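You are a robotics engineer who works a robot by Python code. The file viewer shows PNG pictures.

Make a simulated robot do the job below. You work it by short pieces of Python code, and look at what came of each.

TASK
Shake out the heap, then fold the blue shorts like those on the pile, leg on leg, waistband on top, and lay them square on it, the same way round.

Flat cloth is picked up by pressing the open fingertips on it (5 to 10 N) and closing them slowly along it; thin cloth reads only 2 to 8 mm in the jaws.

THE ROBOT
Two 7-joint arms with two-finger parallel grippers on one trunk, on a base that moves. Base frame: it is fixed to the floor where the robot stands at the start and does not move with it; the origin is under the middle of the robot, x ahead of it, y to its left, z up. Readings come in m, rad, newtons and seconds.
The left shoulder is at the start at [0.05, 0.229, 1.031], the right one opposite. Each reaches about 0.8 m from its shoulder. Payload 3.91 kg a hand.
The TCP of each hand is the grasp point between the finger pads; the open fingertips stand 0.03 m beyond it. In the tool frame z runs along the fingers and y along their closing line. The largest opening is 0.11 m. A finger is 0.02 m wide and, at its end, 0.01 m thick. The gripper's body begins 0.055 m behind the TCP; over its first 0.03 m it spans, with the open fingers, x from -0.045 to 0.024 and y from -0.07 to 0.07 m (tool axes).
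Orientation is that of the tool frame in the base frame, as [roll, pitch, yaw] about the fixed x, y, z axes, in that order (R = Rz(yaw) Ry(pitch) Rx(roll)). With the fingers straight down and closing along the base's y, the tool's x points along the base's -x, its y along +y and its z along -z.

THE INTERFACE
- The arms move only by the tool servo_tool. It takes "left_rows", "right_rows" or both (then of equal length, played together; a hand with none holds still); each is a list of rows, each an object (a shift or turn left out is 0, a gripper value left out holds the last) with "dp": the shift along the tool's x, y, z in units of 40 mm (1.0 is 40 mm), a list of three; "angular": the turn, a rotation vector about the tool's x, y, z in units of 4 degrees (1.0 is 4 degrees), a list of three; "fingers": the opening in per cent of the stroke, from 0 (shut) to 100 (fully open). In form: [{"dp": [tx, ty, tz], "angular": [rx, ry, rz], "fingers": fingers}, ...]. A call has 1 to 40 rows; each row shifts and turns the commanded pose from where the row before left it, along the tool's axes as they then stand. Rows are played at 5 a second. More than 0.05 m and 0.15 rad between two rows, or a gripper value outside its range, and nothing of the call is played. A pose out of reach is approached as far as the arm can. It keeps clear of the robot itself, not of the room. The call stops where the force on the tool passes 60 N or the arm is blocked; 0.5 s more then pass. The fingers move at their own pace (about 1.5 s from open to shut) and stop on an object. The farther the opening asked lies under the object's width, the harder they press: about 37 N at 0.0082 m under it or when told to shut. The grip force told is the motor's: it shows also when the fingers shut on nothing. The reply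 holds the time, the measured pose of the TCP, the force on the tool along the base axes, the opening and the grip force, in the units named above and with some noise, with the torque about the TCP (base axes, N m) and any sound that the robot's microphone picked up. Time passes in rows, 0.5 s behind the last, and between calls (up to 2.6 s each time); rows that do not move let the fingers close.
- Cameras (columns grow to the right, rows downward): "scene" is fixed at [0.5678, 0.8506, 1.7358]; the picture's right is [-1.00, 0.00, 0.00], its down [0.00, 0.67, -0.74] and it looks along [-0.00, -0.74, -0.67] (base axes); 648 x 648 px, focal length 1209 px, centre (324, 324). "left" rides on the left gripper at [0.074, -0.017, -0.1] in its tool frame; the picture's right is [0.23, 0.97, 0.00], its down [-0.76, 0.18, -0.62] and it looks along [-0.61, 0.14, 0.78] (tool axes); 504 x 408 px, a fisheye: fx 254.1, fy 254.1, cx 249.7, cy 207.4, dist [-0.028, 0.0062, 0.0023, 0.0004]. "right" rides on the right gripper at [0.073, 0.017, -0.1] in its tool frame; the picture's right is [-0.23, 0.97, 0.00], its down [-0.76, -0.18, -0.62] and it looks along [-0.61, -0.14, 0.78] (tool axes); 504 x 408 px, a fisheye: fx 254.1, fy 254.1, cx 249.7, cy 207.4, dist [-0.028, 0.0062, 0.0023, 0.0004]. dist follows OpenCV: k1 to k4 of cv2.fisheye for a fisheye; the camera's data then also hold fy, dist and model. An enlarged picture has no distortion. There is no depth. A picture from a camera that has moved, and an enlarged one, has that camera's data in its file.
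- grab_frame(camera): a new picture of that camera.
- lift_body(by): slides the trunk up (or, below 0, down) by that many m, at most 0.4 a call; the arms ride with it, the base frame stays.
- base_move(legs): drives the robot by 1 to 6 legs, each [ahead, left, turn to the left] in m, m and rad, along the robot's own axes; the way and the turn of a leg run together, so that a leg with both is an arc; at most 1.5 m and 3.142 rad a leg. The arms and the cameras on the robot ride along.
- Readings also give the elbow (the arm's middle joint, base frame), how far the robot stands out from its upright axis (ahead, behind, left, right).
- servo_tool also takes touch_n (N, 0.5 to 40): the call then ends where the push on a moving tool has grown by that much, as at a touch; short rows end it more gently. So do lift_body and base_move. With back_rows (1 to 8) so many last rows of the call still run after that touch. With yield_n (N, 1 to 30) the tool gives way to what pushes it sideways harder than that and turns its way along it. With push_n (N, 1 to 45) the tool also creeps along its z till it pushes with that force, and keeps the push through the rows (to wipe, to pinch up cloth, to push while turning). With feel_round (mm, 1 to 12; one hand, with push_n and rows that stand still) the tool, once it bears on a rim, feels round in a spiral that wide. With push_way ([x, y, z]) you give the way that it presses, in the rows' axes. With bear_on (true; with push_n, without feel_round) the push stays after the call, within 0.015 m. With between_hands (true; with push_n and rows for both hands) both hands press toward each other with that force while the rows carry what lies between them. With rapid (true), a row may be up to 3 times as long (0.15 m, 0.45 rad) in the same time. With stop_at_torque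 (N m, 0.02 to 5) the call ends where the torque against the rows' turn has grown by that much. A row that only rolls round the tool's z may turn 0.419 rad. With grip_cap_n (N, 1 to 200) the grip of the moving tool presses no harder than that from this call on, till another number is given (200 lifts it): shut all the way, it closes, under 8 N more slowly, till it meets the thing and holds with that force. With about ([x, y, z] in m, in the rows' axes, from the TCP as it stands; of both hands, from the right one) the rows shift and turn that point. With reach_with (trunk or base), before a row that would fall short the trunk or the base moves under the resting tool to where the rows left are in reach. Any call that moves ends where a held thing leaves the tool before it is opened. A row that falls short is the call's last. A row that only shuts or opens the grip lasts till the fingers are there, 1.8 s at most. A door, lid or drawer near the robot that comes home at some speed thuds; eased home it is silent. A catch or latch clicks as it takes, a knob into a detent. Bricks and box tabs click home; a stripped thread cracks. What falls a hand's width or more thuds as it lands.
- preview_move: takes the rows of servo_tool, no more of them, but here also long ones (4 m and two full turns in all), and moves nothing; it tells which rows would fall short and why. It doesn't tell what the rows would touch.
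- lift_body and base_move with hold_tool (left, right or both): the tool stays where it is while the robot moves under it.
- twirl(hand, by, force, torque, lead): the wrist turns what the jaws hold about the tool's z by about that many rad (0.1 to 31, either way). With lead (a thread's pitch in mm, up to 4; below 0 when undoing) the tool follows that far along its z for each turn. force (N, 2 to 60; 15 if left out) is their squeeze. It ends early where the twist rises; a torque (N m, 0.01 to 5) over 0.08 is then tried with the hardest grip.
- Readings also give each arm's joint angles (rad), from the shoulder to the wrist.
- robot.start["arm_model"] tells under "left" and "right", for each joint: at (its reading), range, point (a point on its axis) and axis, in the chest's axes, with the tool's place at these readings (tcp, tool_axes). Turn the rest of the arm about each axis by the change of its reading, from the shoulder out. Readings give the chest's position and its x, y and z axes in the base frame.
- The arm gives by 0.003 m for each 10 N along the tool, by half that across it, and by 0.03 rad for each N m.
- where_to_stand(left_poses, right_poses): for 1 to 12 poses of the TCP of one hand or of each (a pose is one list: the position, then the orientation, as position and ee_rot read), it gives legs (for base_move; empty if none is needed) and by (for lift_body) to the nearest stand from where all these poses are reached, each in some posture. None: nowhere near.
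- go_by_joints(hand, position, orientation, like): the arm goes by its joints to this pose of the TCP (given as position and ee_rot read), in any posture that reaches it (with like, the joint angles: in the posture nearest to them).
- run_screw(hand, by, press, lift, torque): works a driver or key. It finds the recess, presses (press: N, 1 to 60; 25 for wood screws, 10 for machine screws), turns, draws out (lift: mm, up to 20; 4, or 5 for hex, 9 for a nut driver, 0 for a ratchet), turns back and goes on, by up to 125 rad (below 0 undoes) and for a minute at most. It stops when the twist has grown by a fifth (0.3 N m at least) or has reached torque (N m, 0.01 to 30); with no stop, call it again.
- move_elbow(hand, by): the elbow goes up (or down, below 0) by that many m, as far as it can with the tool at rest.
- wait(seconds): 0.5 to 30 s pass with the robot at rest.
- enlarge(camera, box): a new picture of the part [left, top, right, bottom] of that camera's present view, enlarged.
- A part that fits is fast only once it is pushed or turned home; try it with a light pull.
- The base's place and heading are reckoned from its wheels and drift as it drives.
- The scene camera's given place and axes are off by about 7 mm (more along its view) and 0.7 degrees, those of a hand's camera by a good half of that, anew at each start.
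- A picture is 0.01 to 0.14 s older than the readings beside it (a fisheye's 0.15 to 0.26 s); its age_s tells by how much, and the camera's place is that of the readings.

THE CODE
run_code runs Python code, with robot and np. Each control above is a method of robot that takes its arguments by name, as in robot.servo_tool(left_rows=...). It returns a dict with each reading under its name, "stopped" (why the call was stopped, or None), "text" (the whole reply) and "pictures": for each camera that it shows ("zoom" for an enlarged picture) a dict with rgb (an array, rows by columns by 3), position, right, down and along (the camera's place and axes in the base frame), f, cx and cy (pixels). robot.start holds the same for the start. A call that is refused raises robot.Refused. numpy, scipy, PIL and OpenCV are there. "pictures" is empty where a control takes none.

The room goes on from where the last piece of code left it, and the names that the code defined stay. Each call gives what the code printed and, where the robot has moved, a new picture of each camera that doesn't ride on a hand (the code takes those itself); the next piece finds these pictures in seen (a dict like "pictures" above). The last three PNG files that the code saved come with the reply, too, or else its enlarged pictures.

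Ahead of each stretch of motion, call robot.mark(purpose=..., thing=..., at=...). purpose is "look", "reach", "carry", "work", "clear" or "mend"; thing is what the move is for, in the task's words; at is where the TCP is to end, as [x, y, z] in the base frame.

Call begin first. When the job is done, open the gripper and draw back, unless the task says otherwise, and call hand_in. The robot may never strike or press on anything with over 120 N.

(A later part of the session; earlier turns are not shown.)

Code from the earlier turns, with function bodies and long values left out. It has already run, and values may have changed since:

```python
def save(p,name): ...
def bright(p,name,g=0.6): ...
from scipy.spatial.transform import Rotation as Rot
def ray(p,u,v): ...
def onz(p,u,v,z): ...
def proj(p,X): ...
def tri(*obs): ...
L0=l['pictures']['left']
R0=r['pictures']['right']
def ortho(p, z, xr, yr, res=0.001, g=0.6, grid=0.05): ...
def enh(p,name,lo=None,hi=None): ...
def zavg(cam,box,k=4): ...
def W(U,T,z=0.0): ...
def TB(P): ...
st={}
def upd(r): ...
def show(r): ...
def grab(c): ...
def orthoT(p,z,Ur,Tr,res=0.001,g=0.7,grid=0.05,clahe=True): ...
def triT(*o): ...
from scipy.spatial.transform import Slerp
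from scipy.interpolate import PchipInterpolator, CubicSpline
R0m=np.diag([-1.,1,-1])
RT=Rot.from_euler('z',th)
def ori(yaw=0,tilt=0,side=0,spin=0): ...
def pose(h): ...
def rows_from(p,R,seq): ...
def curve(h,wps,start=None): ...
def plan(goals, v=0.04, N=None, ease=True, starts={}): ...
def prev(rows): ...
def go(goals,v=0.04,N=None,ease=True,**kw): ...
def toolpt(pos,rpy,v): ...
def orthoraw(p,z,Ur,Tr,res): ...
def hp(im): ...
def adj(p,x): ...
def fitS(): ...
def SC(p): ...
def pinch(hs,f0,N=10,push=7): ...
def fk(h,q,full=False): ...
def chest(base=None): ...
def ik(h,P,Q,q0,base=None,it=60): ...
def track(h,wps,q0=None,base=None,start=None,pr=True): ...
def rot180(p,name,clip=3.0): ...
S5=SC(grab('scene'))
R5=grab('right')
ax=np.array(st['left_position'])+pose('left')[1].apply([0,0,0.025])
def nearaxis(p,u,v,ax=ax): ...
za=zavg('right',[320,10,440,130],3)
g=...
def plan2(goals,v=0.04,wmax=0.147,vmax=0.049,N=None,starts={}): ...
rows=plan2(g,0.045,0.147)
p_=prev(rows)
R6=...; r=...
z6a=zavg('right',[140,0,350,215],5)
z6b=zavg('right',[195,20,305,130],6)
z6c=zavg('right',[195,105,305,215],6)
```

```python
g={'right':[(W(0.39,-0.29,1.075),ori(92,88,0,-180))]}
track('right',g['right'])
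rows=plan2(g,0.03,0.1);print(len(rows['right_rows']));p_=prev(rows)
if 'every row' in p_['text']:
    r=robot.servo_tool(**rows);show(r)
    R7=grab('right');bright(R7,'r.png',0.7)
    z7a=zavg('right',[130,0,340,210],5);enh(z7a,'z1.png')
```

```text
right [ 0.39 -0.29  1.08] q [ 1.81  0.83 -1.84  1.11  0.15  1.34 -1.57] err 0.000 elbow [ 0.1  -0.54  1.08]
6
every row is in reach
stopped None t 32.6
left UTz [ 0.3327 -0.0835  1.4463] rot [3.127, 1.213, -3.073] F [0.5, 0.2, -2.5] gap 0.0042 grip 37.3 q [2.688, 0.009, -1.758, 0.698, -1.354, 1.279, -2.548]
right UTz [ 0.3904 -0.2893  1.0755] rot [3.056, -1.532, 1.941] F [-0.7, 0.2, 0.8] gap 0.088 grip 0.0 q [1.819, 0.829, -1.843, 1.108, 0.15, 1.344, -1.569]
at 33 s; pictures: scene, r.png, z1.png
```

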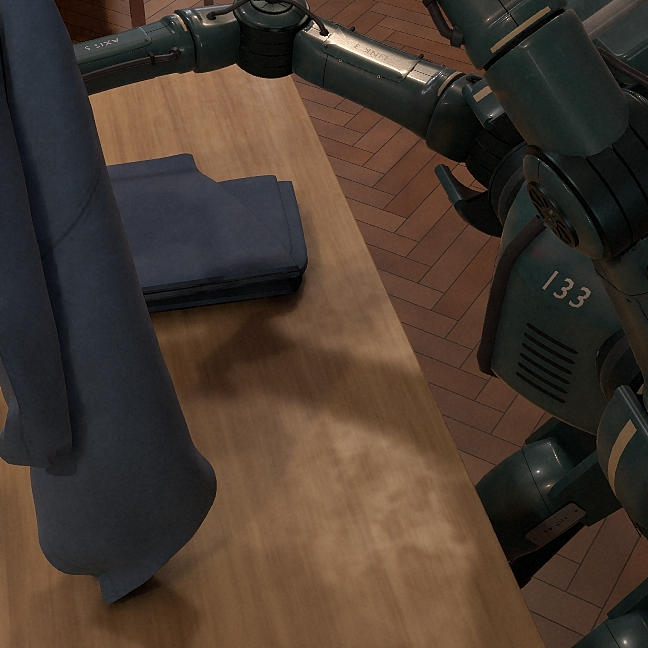

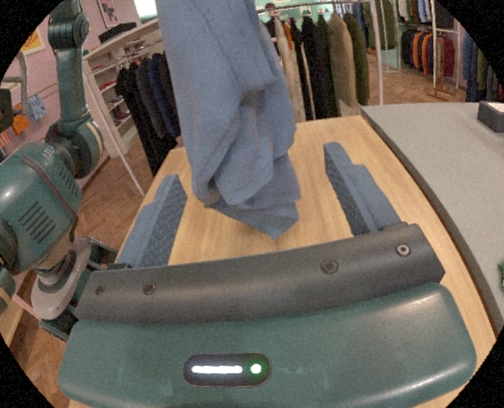

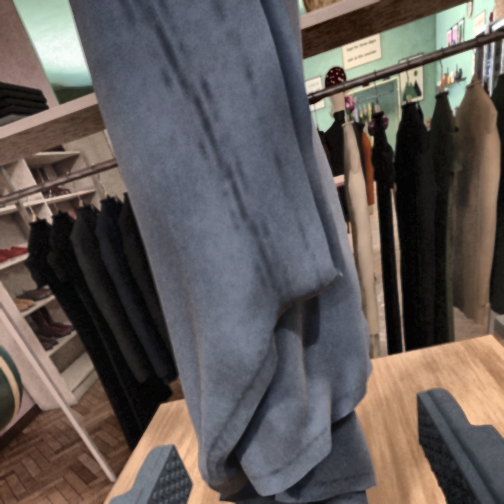

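```python
z7b=zavg('right',[205,25,305,125],8);enh(z7b,'z1.png')
z7c=zavg('right',[180,0,290,80],8);enh(z7c,'z2.png')
print('B',triT((z6b,356,233),(z7a,341,273)))
print('B2',triT((z6b,292,274),(z7a,280,304)))
print('lobe',triT((z6c,250,283),(z7a,268,497)))
```

```text
B (array([ 0.4176, -0.143 ,  1.0976]), array([0.0018, 0.0018]))
B2 (array([ 0.3843, -0.164 ,  1.0952]), array([0.0016, 0.0016]))
lobe (array([ 0.3421, -0.1612,  0.9715]), array([0.0019, 0.0019]))
at 33 s; pictures: z1.png, z2.png
```

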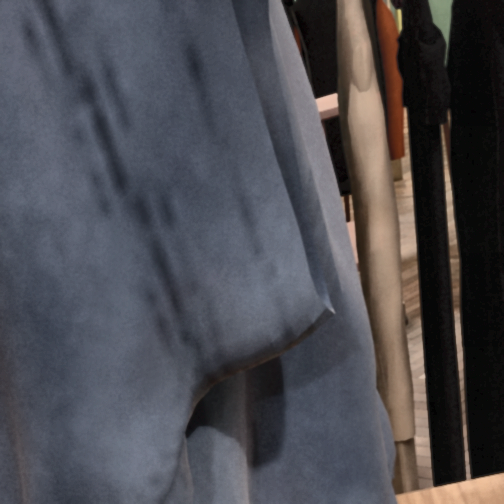

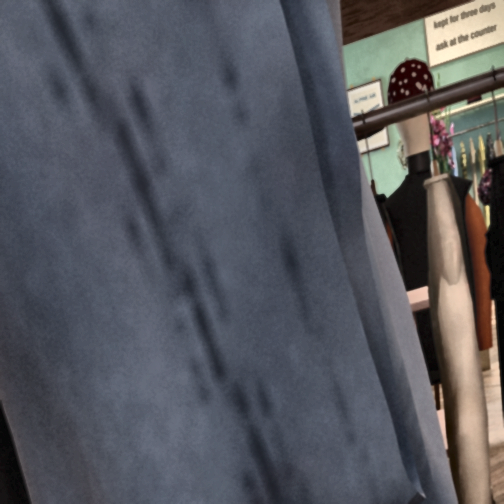

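```python
cU,cT,_=TB(st['chest position']);print(cU,cT)
for dz in(0,0.12):
  for pos in[(0.22,-0.08,1.50),(0.22,-0.15,1.50),(0.15,-0.1,1.5)]:
    for yaw,tilt in[(-40,70),(-55,70),(-55,50),(-70,70)]:
        base=(cU,cT,0.3,1.031+dz)
        p0,R0_=pose('left')
        q=track('left',[(W(*pos),ori(yaw,tilt))],base=base,start=(p0+[0,0,dz],R0_),pr=False)
        q,e,el=ik('left',W(*pos),ori(yaw,tilt),q,base,it=100)
        print(dz,pos,yaw,tilt,q.round(2),round(e,3),el.round(2))
```

```text
-0.168373644899114 -0.09513516668963205
0 (0.22, -0.08, 1.5) -40 70 [ 2.63  0.18 -1.16  0.78 -1.36  1.44 -2.85] 0.0 [0.02 0.17 1.3 ]
0 (0.22, -0.08, 1.5) -55 70 [ 2.46  0.1  -0.69  0.68 -1.57  1.57 -2.98] 0.024 [0.06 0.15 1.28]
0 (0.22, -0.08, 1.5) -55 50 [ 2.64 -0.   -0.93  0.35 -1.37  1.84 -2.9 ] 0.122 [0.02 0.12 1.31]
0 (0.22, -0.08, 1.5) -70 70 [ 2.46  0.02 -0.44  0.45 -1.57  1.66 -2.98] 0.105 [0.06 0.13 1.28]
0 (0.22, -0.15, 1.5) -40 70 [ 2.66 -0.03 -1.14  0.58 -1.41  1.41 -2.85] 0.0 [0.02 0.11 1.31]
0 (0.22, -0.15, 1.5) -55 70 [ 2.54 -0.06 -0.75  0.51 -1.55  1.48 -2.98] 0.028 [0.04 0.1  1.29]
0 (0.22, -0.15, 1.5) -55 50 [ 2.64 -0.1  -1.    0.35 -1.3   1.74 -2.88] 0.107 [0.02 0.09 1.31]
0 (0.22, -0.15, 1.5) -70 70 [ 2.56 -0.14 -0.52  0.23 -1.52  1.54 -2.98] 0.124 [0.03 0.08 1.3 ]
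0 (0.15, -0.1, 1.5) -40 70 [ 2.67  0.18 -1.04  0.93 -1.43  1.53 -2.66] 0.0 [0.01 0.17 1.31]
0 (0.15, -0.1, 1.5) -55 70 [ 2.57  0.19 -0.91  0.9  -1.32  1.5  -2.85] 0.0 [0.04 0.18 1.3 ]
0 (0.15, -0.1, 1.5) -55 50 [ 2.82 -0.16 -0.87  0.05 -1.41  1.92 -2.98] 0.057 [-0.04  0.07  1.32]
0 (0.15, -0.1, 1.5) -70 70 [ 2.41  0.05 -0.43  0.8  -1.55  1.67 -2.98] 0.017 [0.07 0.14 1.27]
0.12 (0.22, -0.08, 1.5) -40 70 [ 2.58  0.52 -1.42  1.51 -1.29  1.12 -2.52] 0.0 [0.02 0.27 1.39]
0.12 (0.22, -0.08, 1.5) -55 70 [ 2.32  0.51 -1.11  1.46 -1.26  1.2  -2.77] 0.0 [0.08 0.27 1.35]
0.12 (0.22, -0.08, 1.5) -55 50 [ 2.34  0.26 -0.96  1.07 -1.29  1.69 -2.9 ] 0.0 [0.09 0.2  1.37]
0.12 (0.22, -0.08, 1.5) -70 70 [ 2.    0.28 -0.55  1.35 -1.45  1.5  -2.97] 0.0 [0.15 0.21 1.29]
0.12 (0.22, -0.15, 1.5) -40 70 [ 2.6   0.33 -1.44  1.41 -1.34  1.09 -2.43] 0.0 [0.03 0.22 1.41]
0.12 (0.22, -0.15, 1.5) -55 70 [ 2.48  0.38 -1.35  1.38 -1.16  1.01 -2.73] 0.0 [0.06 0.23 1.39]
0.12 (0.22, -0.15, 1.5) -55 50 [ 2.37  0.08 -0.96  0.95 -1.36  1.64 -2.87] 0.0 [0.09 0.14 1.38]
0.12 (0.22, -0.15, 1.5) -70 70 [ 2.08  0.19 -0.73  1.28 -1.44  1.34 -2.94] 0.0 [0.14 0.18 1.31]
0.12 (0.15, -0.1, 1.5) -40 70 [ 2.63  0.5  -1.29  1.61 -1.33  1.23 -2.33] 0.0 [0.01 0.27 1.4 ]
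0.12 (0.15, -0.1, 1.5) -55 70 [ 2.54  0.56 -1.26  1.59 -1.13  1.1  -2.62] 0.0 [0.03 0.28 1.38]
0.12 (0.15, -0.1, 1.5) -55 50 [ 2.5   0.32 -1.1   1.24 -1.09  1.59 -2.74] 0.0 [0.05 0.22 1.4 ]
0.12 (0.15, -0.1, 1.5) -70 70 [ 2.14  0.39 -0.74  1.53 -1.29  1.35 -2.78] 0.0 [0.12 0.24 1.32]
at 33 s; pictures: none, as the robot has not moved
```

```python
robot.mark(purpose='work',thing='blue shorts (turn the waistband corner to the right hand)',at=W(0.23,-0.10,1.51).tolist())
r=robot.lift_body(by=0.11);show(r)
g={'left':[(W(0.23,-0.10,1.51),ori(-58,70),0)],'right':[(W(0.32,-0.35,1.15),ori(115,86,0,-180),55)]}
track('left',g['left']);track('right',g['right'])
rows=plan2(g,0.02,0.07);print(len(rows['right_rows']));p_=prev(rows)
if 'every row' in p_['text']:
    r=robot.servo_tool(**rows);show(r)
```

```text
stopped None t 34.7
left UTz [ 0.3322 -0.0834  1.5556] rot [3.128, 1.213, -3.075] F [0.8, 0.3, -2.7] gap 0.0042 grip 36.9 q [2.7, 0.012, -1.785, 0.712, -1.328, 1.267, -2.545]
right UTz [ 0.39   -0.2898  1.185 ] rot [3.06, -1.533, 1.936] F [-0.4, -0.2, 0.9] gap 0.088 grip 0.1 q [1.819, 0.833, -1.845, 1.114, 0.15, 1.34, -1.571]
left [ 0.23 -0.1   1.51] q [ 2.26  0.37 -0.97  1.3  -1.34  1.28 -2.85] err 0.000 elbow [0.1  0.23 1.34]
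right [ 0.32 -0.35  1.15] q [ 1.76  0.85 -1.85  1.    0.09  1.87 -1.65] err 0.000 elbow [ 0.1  -0.54  1.18]
14
every row is in reach
stopped None t 38.3
left UTz [ 0.2303 -0.0995  1.5103] rot [3.135, 1.223, 2.369] F [0.6, 0.4, -2.4] gap 0.004 grip 36.7 q [2.498, 0.463, -1.382, 1.295, -0.976, 1.059, -2.958]
right UTz [ 0.3202 -0.3502  1.1502] rot [3.114, -1.506, 2.287] F [-0.7, -0.4, 0.6] gap 0.0609 grip 0.0 q [1.758, 0.848, -1.861, 0.998, 0.099, 1.871, -1.653]
at 38 s; pictures: scene
```

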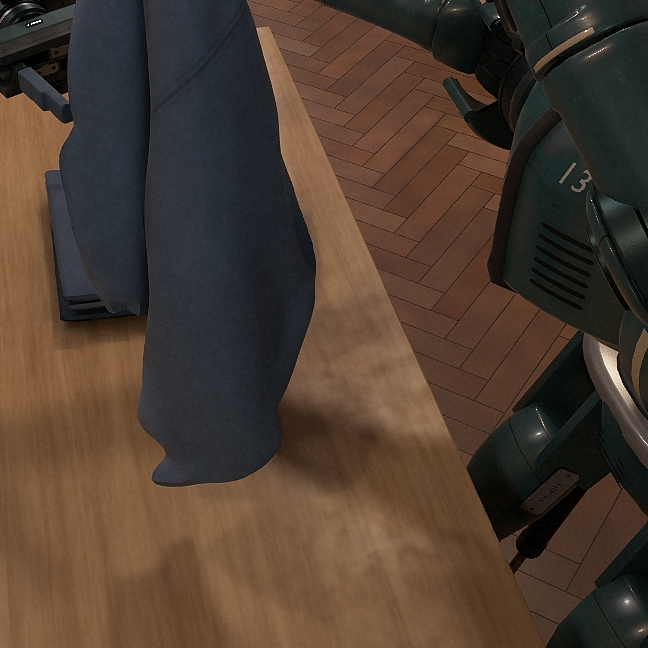

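```python
ims=[]
for i in range(6):
    rr=robot.grab_frame(camera='right');p=rr['pictures']['right'];ims.append(np.asarray(p['rgb'])[0:230,120:380]);print(rr.get('time'),rr['text'][:60])
    if i<5: robot.wait(seconds=0.7)
a=np.vstack([np.hstack(ims[:3]),np.hstack(ims[3:])]);bright({'rgb':a},'m.png',0.7)
R8=p
z8=zavg('right',[140,0,350,210],1);enh(z8,'z1.png')
```

```text
None taken
None taken
None taken
None taken
None taken
None taken
at 45 s; pictures: scene, m.png, z1.png
```

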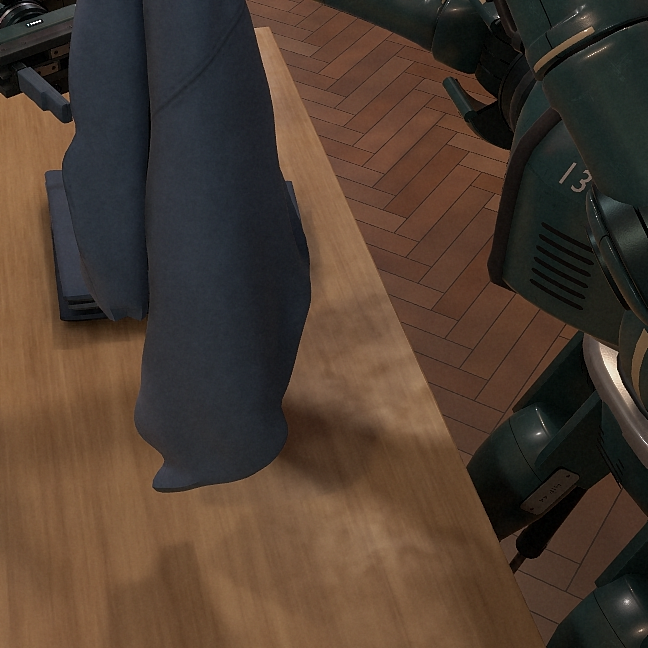

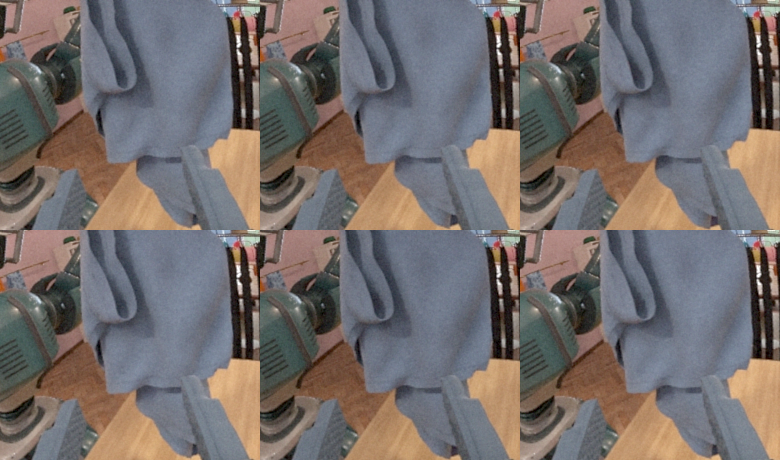

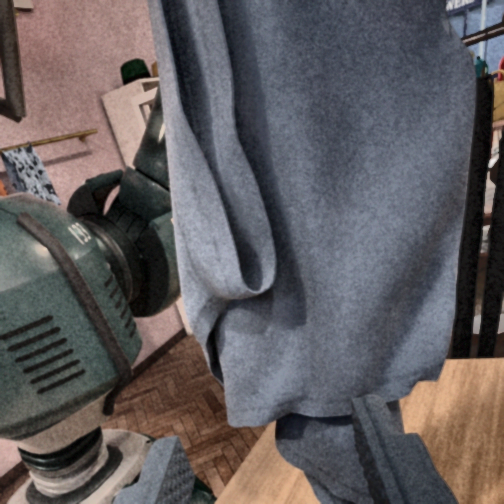

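```python
R8=grab('right')
z8=zavg('right',[180,0,310,130],5);enh(z8,'z1.png')
ax=np.array(st['left_position'])+pose('left')[1].apply([0,0,0.025]);print('axis',TB(ax).round(3),'cam',TB(R8['position']).round(3))
bright(R8,'r.png',0.7)
for uv in[(240,90),(255,70),(222,70),(232,30),(215,30)]:
    o,d=ray(R8,*uv);print(uv,[TB(o+s*d).round(3).tolist() for s in(0.22,0.26,0.30)])
```

```text
axis [ 0.243 -0.12   1.502] cam [ 0.376 -0.429  1.231]
(240, 90) [[0.269, -0.245, 1.175], [0.25, -0.212, 1.165], [0.231, -0.178, 1.154]]
(255, 70) [[0.282, -0.235, 1.189], [0.265, -0.199, 1.181], [0.248, -0.164, 1.173]]
(222, 70) [[0.259, -0.247, 1.195], [0.237, -0.213, 1.189], [0.216, -0.18, 1.182]]
(232, 30) [[0.272, -0.236, 1.227], [0.253, -0.201, 1.227], [0.234, -0.165, 1.226]]
(215, 30) [[0.26, -0.242, 1.231], [0.239, -0.208, 1.231], [0.218, -0.174, 1.231]]
at 45 s; pictures: z1.png, r.png
```

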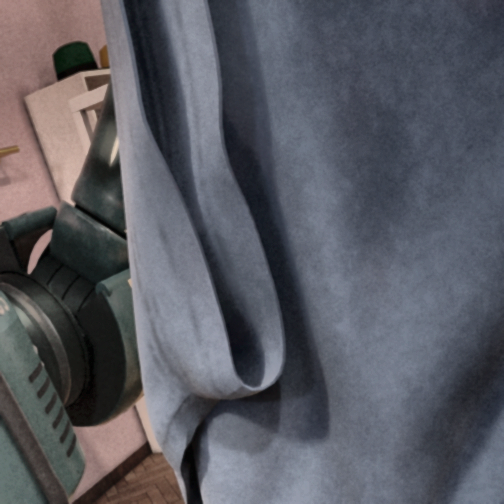

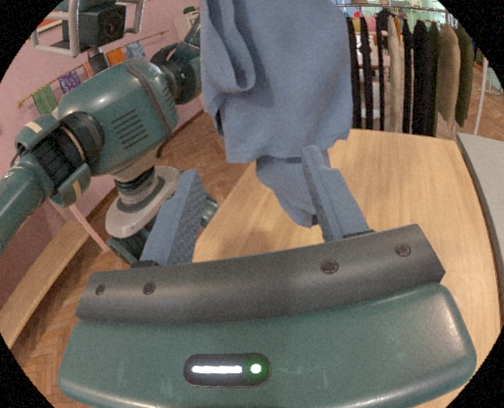

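```python
for yw in(125,132,140):
    print(yw);track('right',[(W(0.30,-0.275,1.175),ori(yw,84,0,-180)),(W(0.252,-0.212,1.18),ori(yw,84,0,-180))])
g={'right':[(W(0.305,-0.278,1.172),ori(128,84,0,-180),45)]}
rows=plan2(g,0.025,0.07);print(len(rows['right_rows']));p_=prev(rows)
if 'every row' in p_['text']:
    robot.mark(purpose='reach',thing='second waistband corner of the blue shorts',at=W(0.25,-0.21,1.18).tolist())
    r=robot.servo_tool(**rows);show(r)
    R9=grab('right');bright(R9,'r.png',0.7)
    z9=zavg('right',[160,20,340,200],4);enh(z9,'z1.png')
```

```text
125
right [ 0.3  -0.28  1.18] q [ 1.81  0.74 -1.83  1.11  0.09  1.82 -1.6 ] err 0.000 elbow [ 0.12 -0.52  1.19]
right [ 0.25 -0.21  1.18] q [ 1.85  0.79 -1.81  1.45  0.1   1.54 -1.58] err 0.000 elbow [ 0.11 -0.53  1.2 ]
132
right [ 0.3  -0.28  1.18] q [ 1.79  0.65 -1.81  1.    0.09  1.97 -1.62] err 0.000 elbow [ 0.14 -0.5   1.19]
right [ 0.25 -0.21  1.18] q [ 1.82  0.72 -1.79  1.36  0.09  1.68 -1.59] err 0.000 elbow [ 0.12 -0.51  1.2 ]
140
right [ 0.3  -0.28  1.18] q [ 1.7   0.56 -1.66  0.86  0.01  1.99 -1.57] err 0.054 elbow [ 0.15 -0.47  1.18]
right [ 0.25 -0.21  1.18] q [ 1.72  0.64 -1.64  1.25  0.02  1.83 -1.53] err 0.000 elbow [ 0.14 -0.49  1.18]
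6
every row is in reach
stopped None t 46.8
left UTz [ 0.2307 -0.0997  1.5102] rot [3.138, 1.224, 2.372] F [0.6, 0.7, -2.3] gap 0.004 grip 37.1 q [2.498, 0.461, -1.384, 1.293, -0.976, 1.061, -2.958]
right UTz [ 0.3048 -0.278   1.1723] rot [-3.11, -1.463, 2.452] F [-0.2, -0.1, 0.6] gap 0.0499 grip 0.0 q [1.801, 0.686, -1.843, 1.031, 0.098, 1.904, -1.62]
at 47 s; pictures: scene, r.png, z1.png
```

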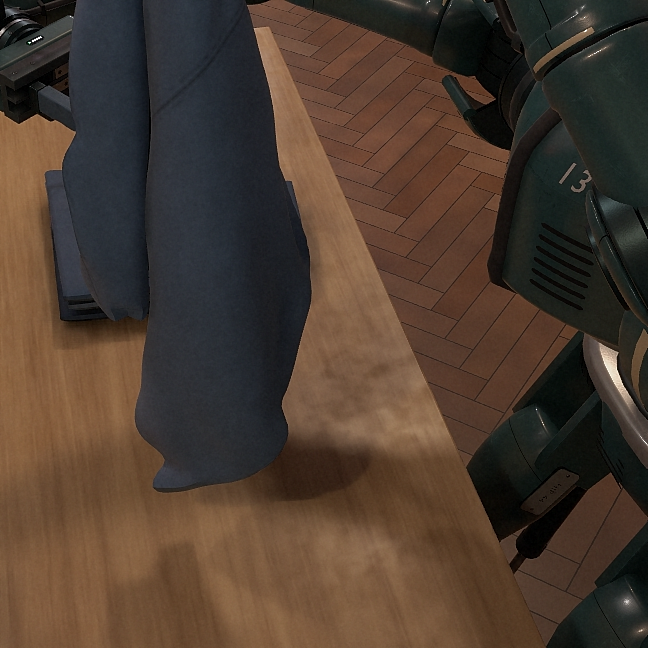

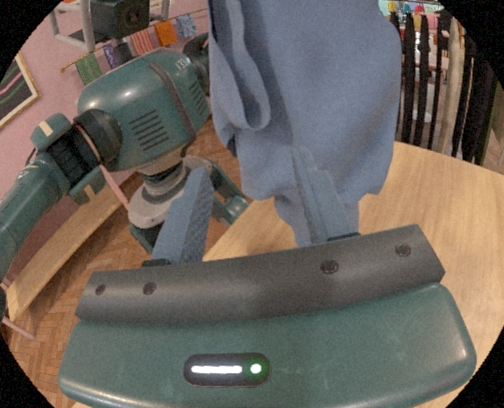

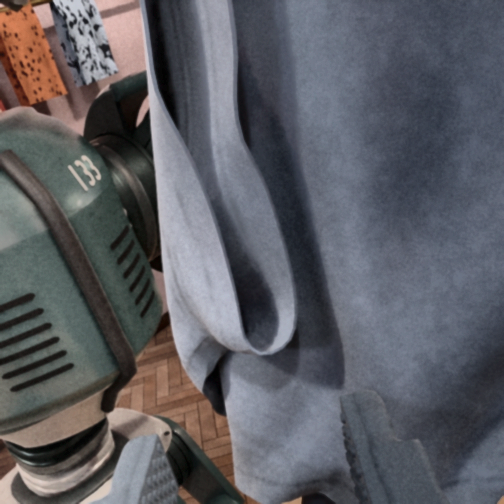

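```python
print('loop bottom',triT((z8,257,390),(z9,263,352)))
print('front rim kink',triT((z8,147,122),(z9,156,92)))
print('back rim kink',triT((z8,223,148),(z9,240,135)))
print('band base',triT((z8,205,398),(z9,215,340)))
print('shadow corner',triT((z8,326,437),(z9,343,388)))
print('hem corner behind',triT((R8,228,162),(R9,247,197)))
for zz in(1.17,1.18,1.19):
  print(zz)
pR,QR=pose('right')
for nm,X in dict(loop=tri((z8,257,390),(z9,263,352))[0],fr=tri((z8,147,122),(z9,156,92))[0],br=tri((z8,223,148),(z9,240,135))[0],base=tri((z8,205,398),(z9,215,340))[0],sh=tri((z8,326,437),(z9,343,388))[0]).items():
    print(nm,QR.inv().apply(X-pR).round(4))
# rims at the depth of the loop
X=tri((z8,257,390),(z9,263,352))[0];zl_=QR.inv().apply(X-pR)[2]
for uv in[(243,325),(232,270),(218,220),(294,310),(285,250),(265,190)]:
    o,d=ray(z9,*uv);o=QR.inv().apply(o-pR);d=QR.inv().apply(d);print(uv,(o+d*(zl_-o[2])/d[2]).round(4))
for uv in[(200,167),(300,146)]:
    o,d=ray(R9,*uv);o=QR.inv().apply(o-pR);d=QR.inv().apply(d);print('tip',uv,(o+d*(0.03-o[2])/d[2]).round(4))
```

```text
loop bottom (array([ 0.2473, -0.1973,  1.1596]), array([0.0005, 0.0005]))
front rim kink (array([ 0.2317, -0.1998,  1.2433]), array([0., 0.]))
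back rim kink (array([ 0.2557, -0.1966,  1.2306]), array([0.0015, 0.0015]))
band base (array([ 0.2179, -0.1917,  1.1577]), array([0.0014, 0.0014]))
shadow corner (array([ 0.2603, -0.1664,  1.1266]), array([0.0002, 0.0002]))
hem corner behind (array([ 0.1927, -0.187 ,  1.0542]), array([0.0044, 0.0044]))
1.17
1.18
1.19
loop [-0.0019  0.0043  0.0997]
fr [ 0.082  -0.0098  0.0984]
br [0.0682 0.0112 0.0876]
base [-0.0015 -0.0154  0.1223]
sh [-0.033   0.0338  0.1195]
(243, 325) [ 0.0103 -0.0011  0.0997]
(232, 270) [ 0.0298 -0.0003  0.0997]
(218, 220) [ 0.0459 -0.001   0.0997]
(294, 310) [0.0113 0.0185 0.0997]
(285, 250) [0.0318 0.0191 0.0997]
(265, 190) [0.0507 0.0161 0.0997]
tip (200, 167) [ 0.0095 -0.0285  0.03  ]
tip (300, 146) [0.0097 0.0311 0.03  ]
at 47 s; pictures: none, as the robot has not moved
```

```python
pR,QR=pose('right')
def tipwp(v,Q,f): return (pR+QR.apply(v)-Q.apply([0,0,0.03]),Q,f)
g={'right':[tipwp([0.014,0.002,0.092],ori(135,86,0,-180),45),tipwp([0.014,-0.009,0.125],ori(140,87,0,-180),45)]}
track('right',g['right'])
rows=plan2(g,0.018,0.05);print(len(rows['right_rows']));p_=prev(rows)
if 'every row' in p_['text']:
    r=robot.servo_tool(**rows);show(r)
    R10=grab('right');bright(R10,'r.png',0.7)
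    z10=zavg('right',[150,60,350,260],3);enh(z10,'z1.png')
```

```text
right [ 0.27 -0.22  1.18] q [ 1.8   0.65 -1.8   1.21  0.12  1.82 -1.61] err 0.000 elbow [ 0.14 -0.49  1.19]
right [ 0.24 -0.2   1.17] q [ 1.78  0.64 -1.78  1.31  0.12  1.79 -1.62] err 0.000 elbow [ 0.14 -0.49  1.19]
8
every row is in reach
stopped None t 48.8
left UTz [ 0.2305 -0.0997  1.5103] rot [3.138, 1.224, 2.372] F [0.3, 0.7, -2.3] gap 0.004 grip 36.6 q [2.498, 0.463, -1.384, 1.295, -0.977, 1.059, -2.957]
right UTz [ 0.2437 -0.2029  1.1744] rot [3.031, -1.52, 2.799] F [-0.3, -0.6, 0.6] gap 0.0499 grip 0.0 q [1.792, 0.642, -1.799, 1.314, 0.134, 1.784, -1.634]
at 50 s; pictures: scene, r.png, z1.png
```

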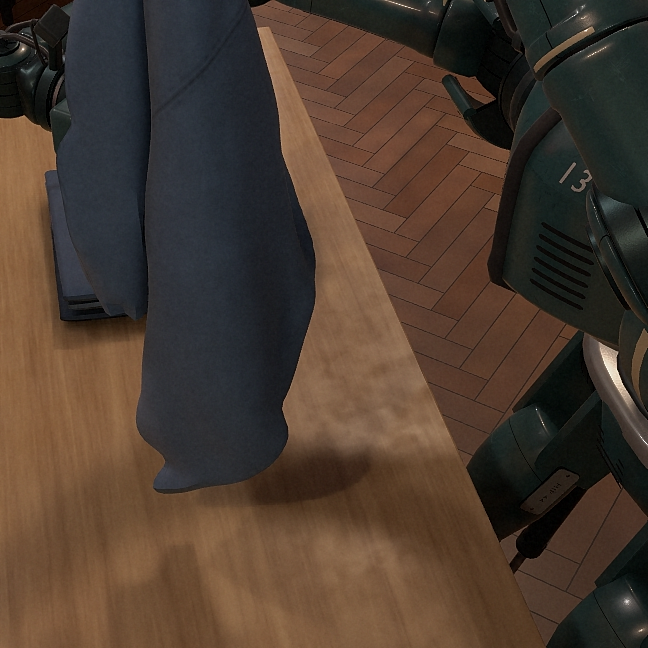

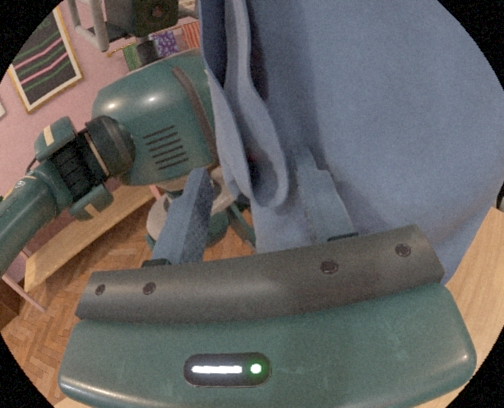

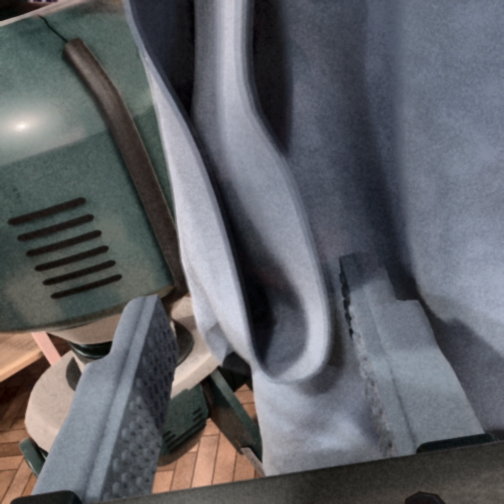

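```python
r=robot.servo_tool(right_rows=[{'fingers':30},{'fingers':15},{'fingers':0},{'fingers':0}]);show(r)
R11=grab('right');bright(R11,'r.png',0.7)
z11=zavg('right',[150,60,350,260],1);enh(z11,'z1.png')
```

```text
stopped None t 57.5
left UTz [ 0.2304 -0.0998  1.5103] rot [3.136, 1.224, 2.372] F [0.3, 0.5, -2.2] gap 0.004 grip 36.8 q [2.498, 0.463, -1.384, 1.295, -0.977, 1.059, -2.957]
right UTz [ 0.2436 -0.2031  1.174 ] rot [3.049, -1.52, 2.78] F [-0.3, -0.8, 0.4] gap 0.0037 grip 7.1 q [1.792, 0.642, -1.799, 1.316, 0.134, 1.782, -1.634]
at 58 s; pictures: scene, r.png, z1.png
```

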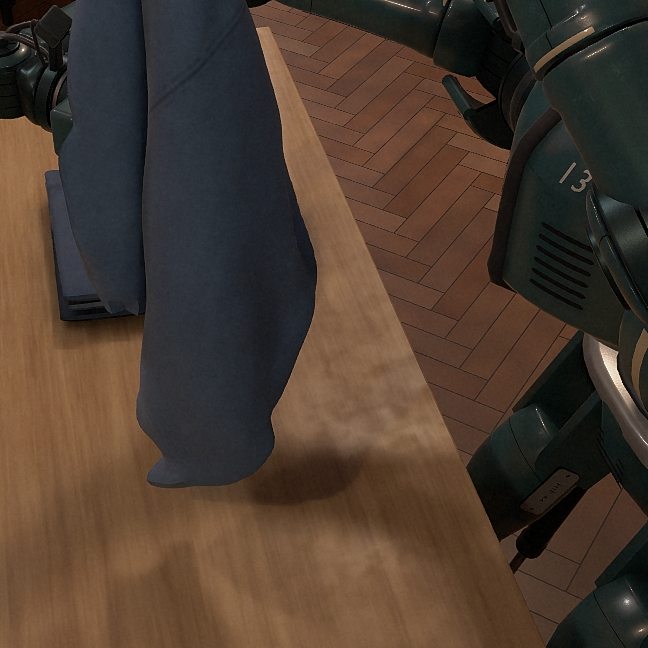

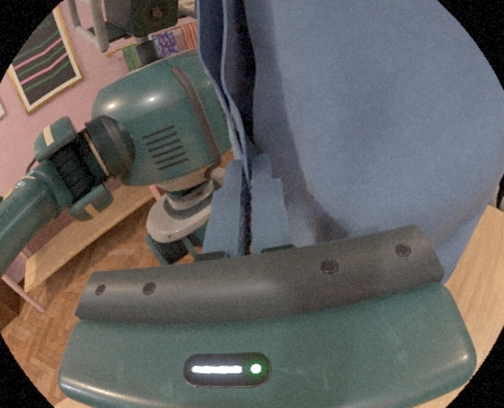

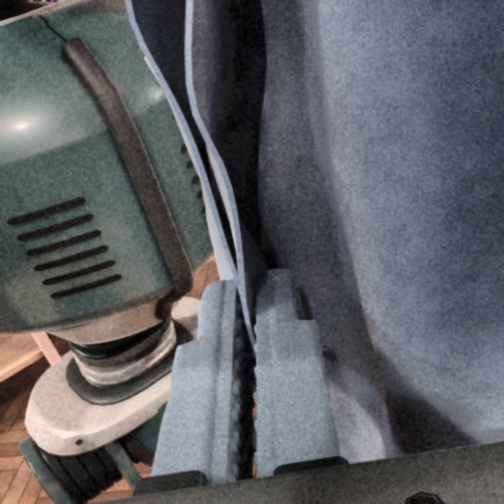

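```python
OFF={'left':0.022,'right':0.015}
def pw(h,U,T,z,Q,f=0): return (W(U,T,z)-Q.apply([0,0,OFF[h]]),Q,f)
def pinchpt(h):
    p,Q=pose(h);return p+Q.apply([0,0,OFF[h]])
def layQ(h,tau,lean=0,yaw=0):
    # band along U, fingers tilted by tau toward -T, and leaning by lean toward +U
    return RT*Rot.from_euler('z',yaw,degrees=True)*Rot.from_euler('x',-tau,degrees=True)*Rot.from_euler('y',-lean,degrees=True)*Rot.from_euler('z',0 if h=='left' else 180,degrees=True)*Rot.from_matrix(R0m)
print(TB(pinchpt('left')),TB(pinchpt('right')),np.linalg.norm(pinchpt('left')-pinchpt('right')))
print('leg',TB(onz(L0,314,64,0.0)).round(3),'R leg',TB(onz(R0,375,46,0.0)).round(3),TB(onz(R0,131,162,0.0)).round(3))
qL0=np.array([2.4,0.5,-1.8,1.4,-1,1.3,-1.4]);qR0=np.array([2.2,0.8,-1.6,1.8,-0.9,1.4,0.3])
path=[(-0.13,1.40,50,20,15),(-0.33,1.31,65,25,10),(-0.25,1.24,55,20,10),(-0.03,1.04,35,10,10),(0.19,0.83,20,0,10)]
for hd in(-25,-35,-45):
  for Tr in(0.0,0.07):
    base=(-0.18,Tr,hd,1.14);print('--',hd,Tr)
    for h,q,U in(('left',qL0,0.45),('right',qR0,0.11)):
        for T_,z_,tau,lL,lR in path:
            Q=layQ(h,tau,lL if h=='left' else lR);w=pw(h,U,T_,z_,Q)
            q,e,el=ik(h,w[0],Q,q,base,it=120)
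            print(h[0],T_,q.round(2),'%.3f'%e,el.round(2))
```

```text
[ 0.2413825  -0.11734114  1.50282261] [ 0.23219349 -0.19344683  1.17324165] 0.33837867305799996
leg [0.041 0.362 0.   ] R leg [0.059 0.368 0.   ] [ 0.047 -1.013  0.   ]
-- -25 0.0
l -0.13 [ 2.31  0.36 -1.65  0.64 -1.    1.35 -2.12] 0.000 [0.2  0.18 1.34]
l -0.33 [ 2.09  0.12 -1.73  0.75 -1.14  0.7  -1.77] 0.000 [0.21 0.09 1.29]
l -0.25 [ 2.08  0.4  -1.77  1.1  -1.13  0.79 -1.83] 0.000 [0.24 0.17 1.28]
l -0.03 [ 1.96  0.95 -1.9   1.53 -1.14  0.97 -2.17] 0.000 [0.23 0.33 1.21]
l 0.19 [ 1.63  1.2  -2.02  1.32 -1.1   1.03 -2.77] 0.000 [0.2  0.39 1.14]
r -0.13 [ 2.95 -0.21 -1.92  1.08 -1.01  1.99  0.29] 0.033 [-0.14 -0.18  1.43]
r -0.33 [ 2.89  0.22 -2.14  1.82 -1.39  1.86  0.44] 0.000 [-0.17 -0.31  1.43]
r -0.25 [ 2.8   0.1  -2.    1.84 -1.16  1.83  0.72] 0.000 [-0.14 -0.29  1.43]
r -0.03 [ 2.29 -0.38 -1.71  1.65 -1.15  1.72  1.41] 0.016 [ 0.02 -0.2   1.32]
r 0.19 [ 0.9  -0.38 -1.75  1.13 -2.31  1.99  1.47] 0.289 [ 0.02 -0.2   0.96]
-- -25 0.07
l -0.13 [ 2.26  0.05 -1.64  0.22 -0.99  1.38 -2.22] 0.003 [0.18 0.15 1.34]
l -0.33 [ 1.97 -0.16 -1.45  0.35 -1.34  0.79 -1.9 ] 0.021 [0.18 0.08 1.26]
l -0.25 [ 1.93  0.14 -1.5   0.77 -1.35  0.91 -1.86] 0.000 [0.23 0.16 1.25]
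l -0.03 [ 1.75  0.78 -1.62  1.43 -1.33  1.04 -2.03] 0.000 [0.26 0.34 1.18]
l 0.19 [ 1.45  1.1  -1.75  1.35 -1.26  1.06 -2.56] 0.000 [0.22 0.43 1.12]
r -0.13 [ 2.95 -0.02 -1.95  1.27 -1.1   1.99  0.27] 0.007 [-0.16 -0.17  1.44]
r -0.33 [ 2.85  0.39 -2.21  1.85 -1.55  1.82  0.35] 0.000 [-0.19 -0.29  1.42]
r -0.25 [ 2.76  0.28 -2.07  1.92 -1.32  1.82  0.64] 0.000 [-0.15 -0.27  1.42]
r -0.03 [ 2.29 -0.21 -1.78  1.86 -1.2   1.67  1.39] 0.000 [ 0.01 -0.18  1.33]
r 0.19 [ 1.06 -0.38 -1.76  1.3  -2.17  1.95  1.5 ] 0.180 [ 0.05 -0.14  1.  ]
-- -35 0.0
l -0.13 [ 2.42  0.65 -1.73  0.93 -1.08  1.34 -1.98] 0.000 [0.23 0.2  1.33]
l -0.33 [ 2.19  0.42 -1.84  1.07 -1.3   0.67 -1.53] 0.000 [0.25 0.11 1.3 ]
l -0.25 [ 2.18  0.67 -1.86  1.33 -1.25  0.79 -1.68] 0.000 [0.27 0.18 1.28]
l -0.03 [ 2.1   1.25 -2.    1.7  -1.23  1.02 -2.1 ] 0.000 [0.24 0.34 1.19]
l 0.19 [ 1.85  1.51 -2.23  1.45 -1.16  1.04 -2.75] 0.000 [0.2  0.39 1.14]
r -0.13 [ 2.95 -0.3  -1.8   0.96 -1.07  1.99  0.21] 0.016 [-0.16 -0.16  1.42]
r -0.33 [ 2.8   0.1  -2.04  1.69 -1.43  1.79  0.39] 0.000 [-0.19 -0.29  1.43]
r -0.25 [ 2.74 -0.02 -1.91  1.72 -1.22  1.79  0.65] 0.000 [-0.15 -0.27  1.42]
r -0.03 [ 2.3  -0.38 -1.65  1.57 -1.21  1.72  1.31] 0.071 [-0.02 -0.23  1.33]
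r 0.19 [ 0.66 -0.38 -1.81  1.15 -2.55  1.99  1.31] 0.321 [-0.06 -0.2   0.92]
-- -35 0.07
l -0.13 [ 2.35  0.44 -1.72  0.73 -1.08  1.31 -1.99] 0.000 [0.23 0.2  1.34]
l -0.33 [ 2.09  0.15 -1.79  0.68 -1.22  0.71 -1.68] 0.000 [0.23 0.09 1.29]
l -0.25 [ 2.12  0.45 -1.84  1.09 -1.22  0.78 -1.7 ] 0.000 [0.26 0.18 1.28]
l -0.03 [ 2.05  1.05 -2.    1.62 -1.24  0.93 -1.99] 0.000 [0.27 0.35 1.21]
l 0.19 [ 1.79  1.37 -2.19  1.51 -1.18  0.96 -2.58] 0.000 [0.23 0.43 1.15]
r -0.13 [ 2.88 -0.11 -1.8   1.15 -1.18  1.98  0.21] 0.000 [-0.17 -0.15  1.43]
r -0.33 [ 2.75  0.25 -2.11  1.72 -1.57  1.74  0.31] 0.000 [-0.2  -0.27  1.42]
r -0.25 [ 2.69  0.15 -1.99  1.8  -1.36  1.75  0.57] 0.000 [-0.17 -0.25  1.41]
r -0.03 [ 2.27 -0.33 -1.72  1.76 -1.27  1.67  1.28] 0.000 [-0.02 -0.17  1.32]
r 0.19 [ 0.89 -0.38 -1.78  1.29 -2.35  1.99  1.37] 0.231 [-0.02 -0.16  0.96]
-- -45 0.0
l -0.13 [ 2.57  0.88 -1.8   1.11 -1.18  1.41 -1.88] 0.000 [0.26 0.2  1.32]
l -0.33 [ 2.29  0.69 -1.92  1.3  -1.46  0.72 -1.37] 0.000 [0.28 0.12 1.3 ]
l -0.25 [ 2.31  0.94 -1.94  1.52 -1.37  0.85 -1.57] 0.000 [0.29 0.19 1.27]
l -0.03 [ 2.31  1.58 -2.08  1.83 -1.37  1.18 -2.05] 0.000 [0.25 0.33 1.14]
l 0.19 [ 2.11  1.9  -2.26  1.53 -1.41  1.24 -2.73] 0.000 [0.18 0.38 1.09]
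r -0.13 [ 2.93 -0.38 -1.66  0.83 -1.15  1.99  0.13] 0.010 [-0.17 -0.14  1.41]
r -0.33 [ 2.74 -0.02 -1.94  1.56 -1.47  1.74  0.33] 0.000 [-0.2  -0.27  1.42]
r -0.25 [ 2.69 -0.13 -1.81  1.61 -1.29  1.76  0.57] 0.000 [-0.17 -0.25  1.41]
r -0.03 [ 2.37 -0.38 -1.58  1.53 -1.23  1.67  1.21] 0.122 [-0.07 -0.24  1.34]
r 0.19 [ 0.43 -0.38 -1.92  1.17 -2.71  1.99  1.17] 0.344 [-0.13 -0.18  0.88]
-- -45 0.07
l -0.13 [ 2.48  0.71 -1.8   0.98 -1.17  1.33 -1.86] 0.000 [0.26 0.22 1.33]
l -0.33 [ 2.2   0.46 -1.9   1.02 -1.39  0.69 -1.44] 0.000 [0.27 0.12 1.3 ]
l -0.25 [ 2.23  0.73 -1.93  1.32 -1.35  0.8  -1.55] 0.000 [0.29 0.19 1.28]
l -0.03 [ 2.22  1.36 -2.09  1.78 -1.35  1.03 -1.93] 0.000 [0.28 0.36 1.18]
l 0.19 [ 1.94  1.72 -2.23  1.61 -1.34  1.07 -2.56] 0.000 [0.22 0.43 1.12]
r -0.13 [ 2.84 -0.22 -1.68  1.02 -1.24  1.94  0.14] 0.000 [-0.18 -0.13  1.42]
r -0.33 [ 2.66  0.1  -2.    1.57 -1.6   1.68  0.25] 0.000 [-0.21 -0.24  1.41]
r -0.25 [ 2.63  0.01 -1.9   1.67 -1.41  1.7   0.5 ] 0.000 [-0.18 -0.23  1.41]
r -0.03 [ 2.24 -0.38 -1.64  1.66 -1.35  1.7   1.18] 0.033 [-0.06 -0.19  1.31]
r 0.19 [ 0.67 -0.38 -1.83  1.3  -2.56  1.99  1.2 ] 0.262 [-0.09 -0.15  0.92]
at 58 s; pictures: none, as the robot has not moved
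```

```python
def bandpts(Uc,Tc,gam,half=0.169):
    b=np.array([np.cos(np.radians(gam)),np.sin(np.radians(gam))]);c=np.array([Uc,Tc])
    return c+half*b,c-half*b
def hold(Uc,Tc,z,gam,tl,ll,tr,lr,half=0.169):
    a,b=bandpts(Uc,Tc,gam,half)
    return pw('left',*a,z,layQ('left',tl,ll,gam)),pw('right',*b,z,layQ('right',tr,lr,gam))
hl,hr=hold(0.29,-0.09,1.38,40,55,15,45,10,0.165)
gS={'left':[pw('left',0.29,-0.08,1.48,ori(-52,66,0,20)),pw('left',0.36,-0.02,1.43,ori(-45,60,0,55)),hl],
    'right':[pw('right',0.21,-0.21,1.205,ori(85,70,0,-178)),pw('right',0.17,-0.22,1.30,ori(15,52,0,-150)),hr]}
qL=track('left',gS['left']);qR=track('right',gS['right'])
rowsS=plan2(gS,0.04,0.14);print(len(rowsS['left_rows']));prev(rowsS)
for hd,Ub,Tr in[(0,-0.2,0.0),(-10,-0.2,0.03),(-10,-0.24,0.03)]:
    base=(Ub,Tr,hd,1.14);print('--',hd,Ub,Tr);a,b=qL.copy(),qR.copy()
    for Uc,Tc,z_,gam,tl,ll,tr,lr in[(0.30,-0.1,1.36,30,55,15,40,10),(0.315,-0.31,1.29,10,72,25,40,10),(0.305,-0.23,1.22,10,62,25,35,5),(0.27,-0.02,1.02,10,45,20,20,0),(0.235,0.18,0.83,10,35,15,5,0)]:
        wl,wr=hold(Uc,Tc,z_,gam,tl,ll,tr,lr)
        a,e1,el1=ik('left',wl[0],wl[1],a,base,it=120);b,e2,el2=ik('right',wr[0],wr[1],b,base,it=120)
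        print(Tc,'L',a.round(2),'%.3f'%e1,el1.round(2),'R',b.round(2),'%.3f'%e2,el2.round(2))
```

```text
left [ 0.28 -0.06  1.49] q [ 2.37  0.46 -1.26  1.25 -1.17  1.21 -2.59] err 0.000 elbow [0.08 0.26 1.35]
left [ 0.35 -0.01  1.44] q [ 2.32  0.53 -1.4   1.19 -1.17  1.24 -2.08] err 0.000 elbow [0.08 0.27 1.33]
left [0.4  0.03 1.39] q [ 2.31  0.54 -1.57  1.2  -1.28  1.18 -1.52] err 0.000 elbow [0.08 0.28 1.33]
right [ 0.21 -0.22  1.21] q [ 2.34  1.21 -1.99  2.07 -0.3   0.81 -1.01] err 0.000 elbow [-0.02 -0.61  1.22]
right [ 0.16 -0.22  1.31] q [ 2.64  0.86 -1.49  2.17 -1.31  1.49  0.64] err 0.000 elbow [-0.01 -0.55  1.33]
right [ 0.15 -0.19  1.39] q [ 2.9   0.26 -1.78  1.54 -1.13  1.99  0.25] err 0.000 elbow [-0.04 -0.38  1.44]
22
every row is in reach
-- 0 -0.2 0.0
-0.1 L [ 2.18  0.12 -1.51  0.68 -1.2   1.13 -1.81] 0.000 [0.1  0.25 1.32] R [ 2.89  0.44 -1.92  1.62 -1.14  1.99  0.27] 0.000 [-0.07 -0.34  1.42]
-0.31 L [ 1.83 -0.3  -1.2   0.35 -1.47  0.64 -1.95] 0.138 [0.13 0.12 1.22] R [ 2.95  0.79 -2.21  1.9  -1.32  1.99  0.41] 0.017 [-0.09 -0.44  1.36]
-0.23 L [ 1.81 -0.24 -1.27  0.52 -1.49  0.77 -1.97] 0.000 [0.14 0.14 1.22] R [ 2.84  0.63 -2.16  2.01 -1.08  1.92  0.76] 0.000 [-0.06 -0.4   1.38]
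-0.02 L [ 1.55  0.48 -1.46  1.36 -1.57  0.82 -1.96] 0.000 [0.13 0.35 1.14] R [ 2.44  0.07 -2.05  2.04 -0.9   1.31  1.36] 0.000 [ 0.06 -0.23  1.37]
0.18 L [ 1.23  0.82 -1.49  1.33 -1.37  0.78 -2.56] 0.000 [0.06 0.44 1.07] R [ 1.32 -0.28 -1.73  1.55 -1.8   1.57  1.69] 0.000 [ 0.13 -0.12  1.06]
-- -10 -0.2 0.03
-0.1 L [ 2.23  0.34 -1.58  0.94 -1.3   1.12 -1.61] 0.000 [0.14 0.29 1.32] R [ 2.81  0.39 -1.86  1.55 -1.19  1.9   0.16] 0.000 [-0.11 -0.32  1.42]
-0.31 L [ 1.9  -0.38 -1.18  0.05 -1.39  0.67 -2.11] 0.037 [0.13 0.07 1.24] R [ 2.81  0.7  -2.12  1.78 -1.38  1.9   0.29] 0.000 [-0.13 -0.4   1.37]
-0.23 L [ 2.95 -0.38 -1.34  0.05 -1.53  1.71 -2.98] 0.681 [-0.09  0.11  1.42] R [ 2.75  0.55 -2.11  1.91 -1.16  1.82  0.61] 0.000 [-0.1  -0.37  1.39]
-0.02 L [ 2.81 -0.38 -1.4   0.05 -1.54  1.59 -2.98] 0.718 [-0.05  0.1   1.41] R [ 2.4   0.02 -2.01  1.98 -0.96  1.33  1.24] 0.000 [ 0.02 -0.23  1.36]
0.18 L [ 2.16 -0.38 -1.24  0.05 -1.32  1.39 -2.98] 0.662 [0.09 0.08 1.3 ] R [ 1.24 -0.34 -1.69  1.55 -1.88  1.64  1.56] 0.000 [ 0.1  -0.13  1.04]
-- -10 -0.24 0.03
-0.1 L [ 2.17  0.2  -1.55  0.62 -1.26  1.14 -1.81] 0.000 [0.11 0.24 1.32] R [ 2.76  0.32 -1.92  1.43 -1.23  1.84  0.09] 0.000 [-0.13 -0.3   1.42]
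-0.31 L [ 1.79 -0.25 -1.25  0.35 -1.51  0.63 -1.93] 0.076 [0.12 0.1  1.21] R [ 2.76  0.61 -2.17  1.65 -1.39  1.83  0.25] 0.000 [-0.15 -0.38  1.38]
-0.23 L [ 1.82 -0.2  -1.24  0.3  -1.47  0.79 -2.1 ] 0.000 [0.12 0.12 1.22] R [ 2.7   0.46 -2.17  1.77 -1.18  1.77  0.54] 0.000 [-0.12 -0.35  1.39]
-0.02 L [ 1.54  0.6  -1.46  1.33 -1.6   0.82 -1.93] 0.000 [0.14 0.36 1.14] R [ 2.36  0.01 -2.05  1.85 -0.98  1.35  1.14] 0.000 [-0.01 -0.23  1.35]
0.18 L [ 1.22  0.96 -1.49  1.34 -1.36  0.74 -2.52] 0.000 [0.07 0.45 1.07] R [ 1.29 -0.34 -1.69  1.43 -1.84  1.59  1.44] 0.000 [ 0.06 -0.13  1.06]
at 58 s; pictures: scene
```

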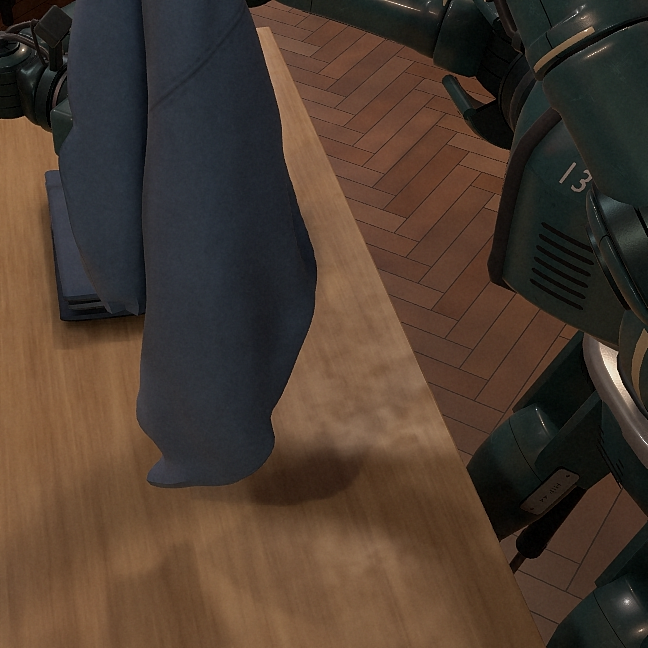

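```python
hl,hr=hold(0.30,-0.09,1.37,40,58,15,60,25,0.165)
gS={'left':[pw('left',0.29,-0.08,1.48,ori(-52,66,0,20)),pw('left',0.37,-0.02,1.42,ori(-45,60,0,55)),hl],
    'right':[pw('right',0.21,-0.21,1.195,ori(85,70,0,-178)),pw('right',0.18,-0.22,1.28,ori(20,58,0,-150)),hr]}
qL=track('left',gS['left']);qR=track('right',gS['right'])
def simrows(rows):
    out={}
    for h in('left','right'):
        if h+'_rows' not in rows: continue
        p,Q=pose(h);L=[]
        for r_ in rows[h+'_rows']:
            p=p+Q.apply(np.array(r_.get('dp',[0,0,0]))*0.04);Q=Q*Rot.from_rotvec(np.radians(np.array(r_.get('angular',[0,0,0]))*4));L.append(p+Q.apply([0,0,OFF[h]]))
        out[h]=np.array(L)
    return out
rowsS=plan2(gS,0.04,0.14);o=simrows(rowsS);dd=np.linalg.norm(o['left']-o['right'],axis=1);print(dd.round(3))
p_=prev(rowsS)
if 'every row' in p_['text'] and dd.max()<0.341:
    robot.mark(purpose='work',thing='blue shorts (spread by the waistband)',at=hl[0].tolist())
    r=robot.servo_tool(**rowsS);show(r)
    save(grab('left'),'l.png');save(grab('right'),'r.png')
```

```text
left [ 0.28 -0.06  1.49] q [ 2.37  0.46 -1.26  1.25 -1.17  1.21 -2.59] err 0.000 elbow [0.08 0.26 1.35]
left [ 0.36 -0.01  1.43] q [ 2.3   0.53 -1.41  1.19 -1.18  1.22 -2.09] err 0.000 elbow [0.08 0.27 1.33]
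left [0.41 0.03 1.38] q [ 2.28  0.57 -1.57  1.25 -1.31  1.1  -1.49] err 0.000 elbow [0.09 0.29 1.32]
right [ 0.21 -0.22  1.2 ] q [ 2.32  1.22 -2.    2.08 -0.3   0.8  -1.03] err 0.000 elbow [-0.02 -0.61  1.22]
right [ 0.17 -0.22  1.29] q [ 2.64  0.97 -1.56  2.3  -1.42  1.31  0.62] err 0.000 elbow [-0.02 -0.57  1.31]
right [ 0.16 -0.19  1.38] q [ 2.81  0.4  -1.61  1.87 -1.45  1.89  0.31] err 0.000 elbow [-0.02 -0.42  1.42]
[0.339 0.339 0.338 0.336 0.333 0.33  0.326 0.324 0.321 0.316 0.312 0.309
 0.307 0.306 0.308 0.311 0.314 0.317 0.32  0.324 0.328 0.33 ]
right hand would fall short: row 20, 21, 22 (row 20: the arm would meet the robot's body; short by 0.019 m and 0.14 rad; the last pose is in reach with the trunk moved by -0.05 m; with reach_with the robot looks for a place from which the rows are in reach)
at 58 s; pictures: scene
```

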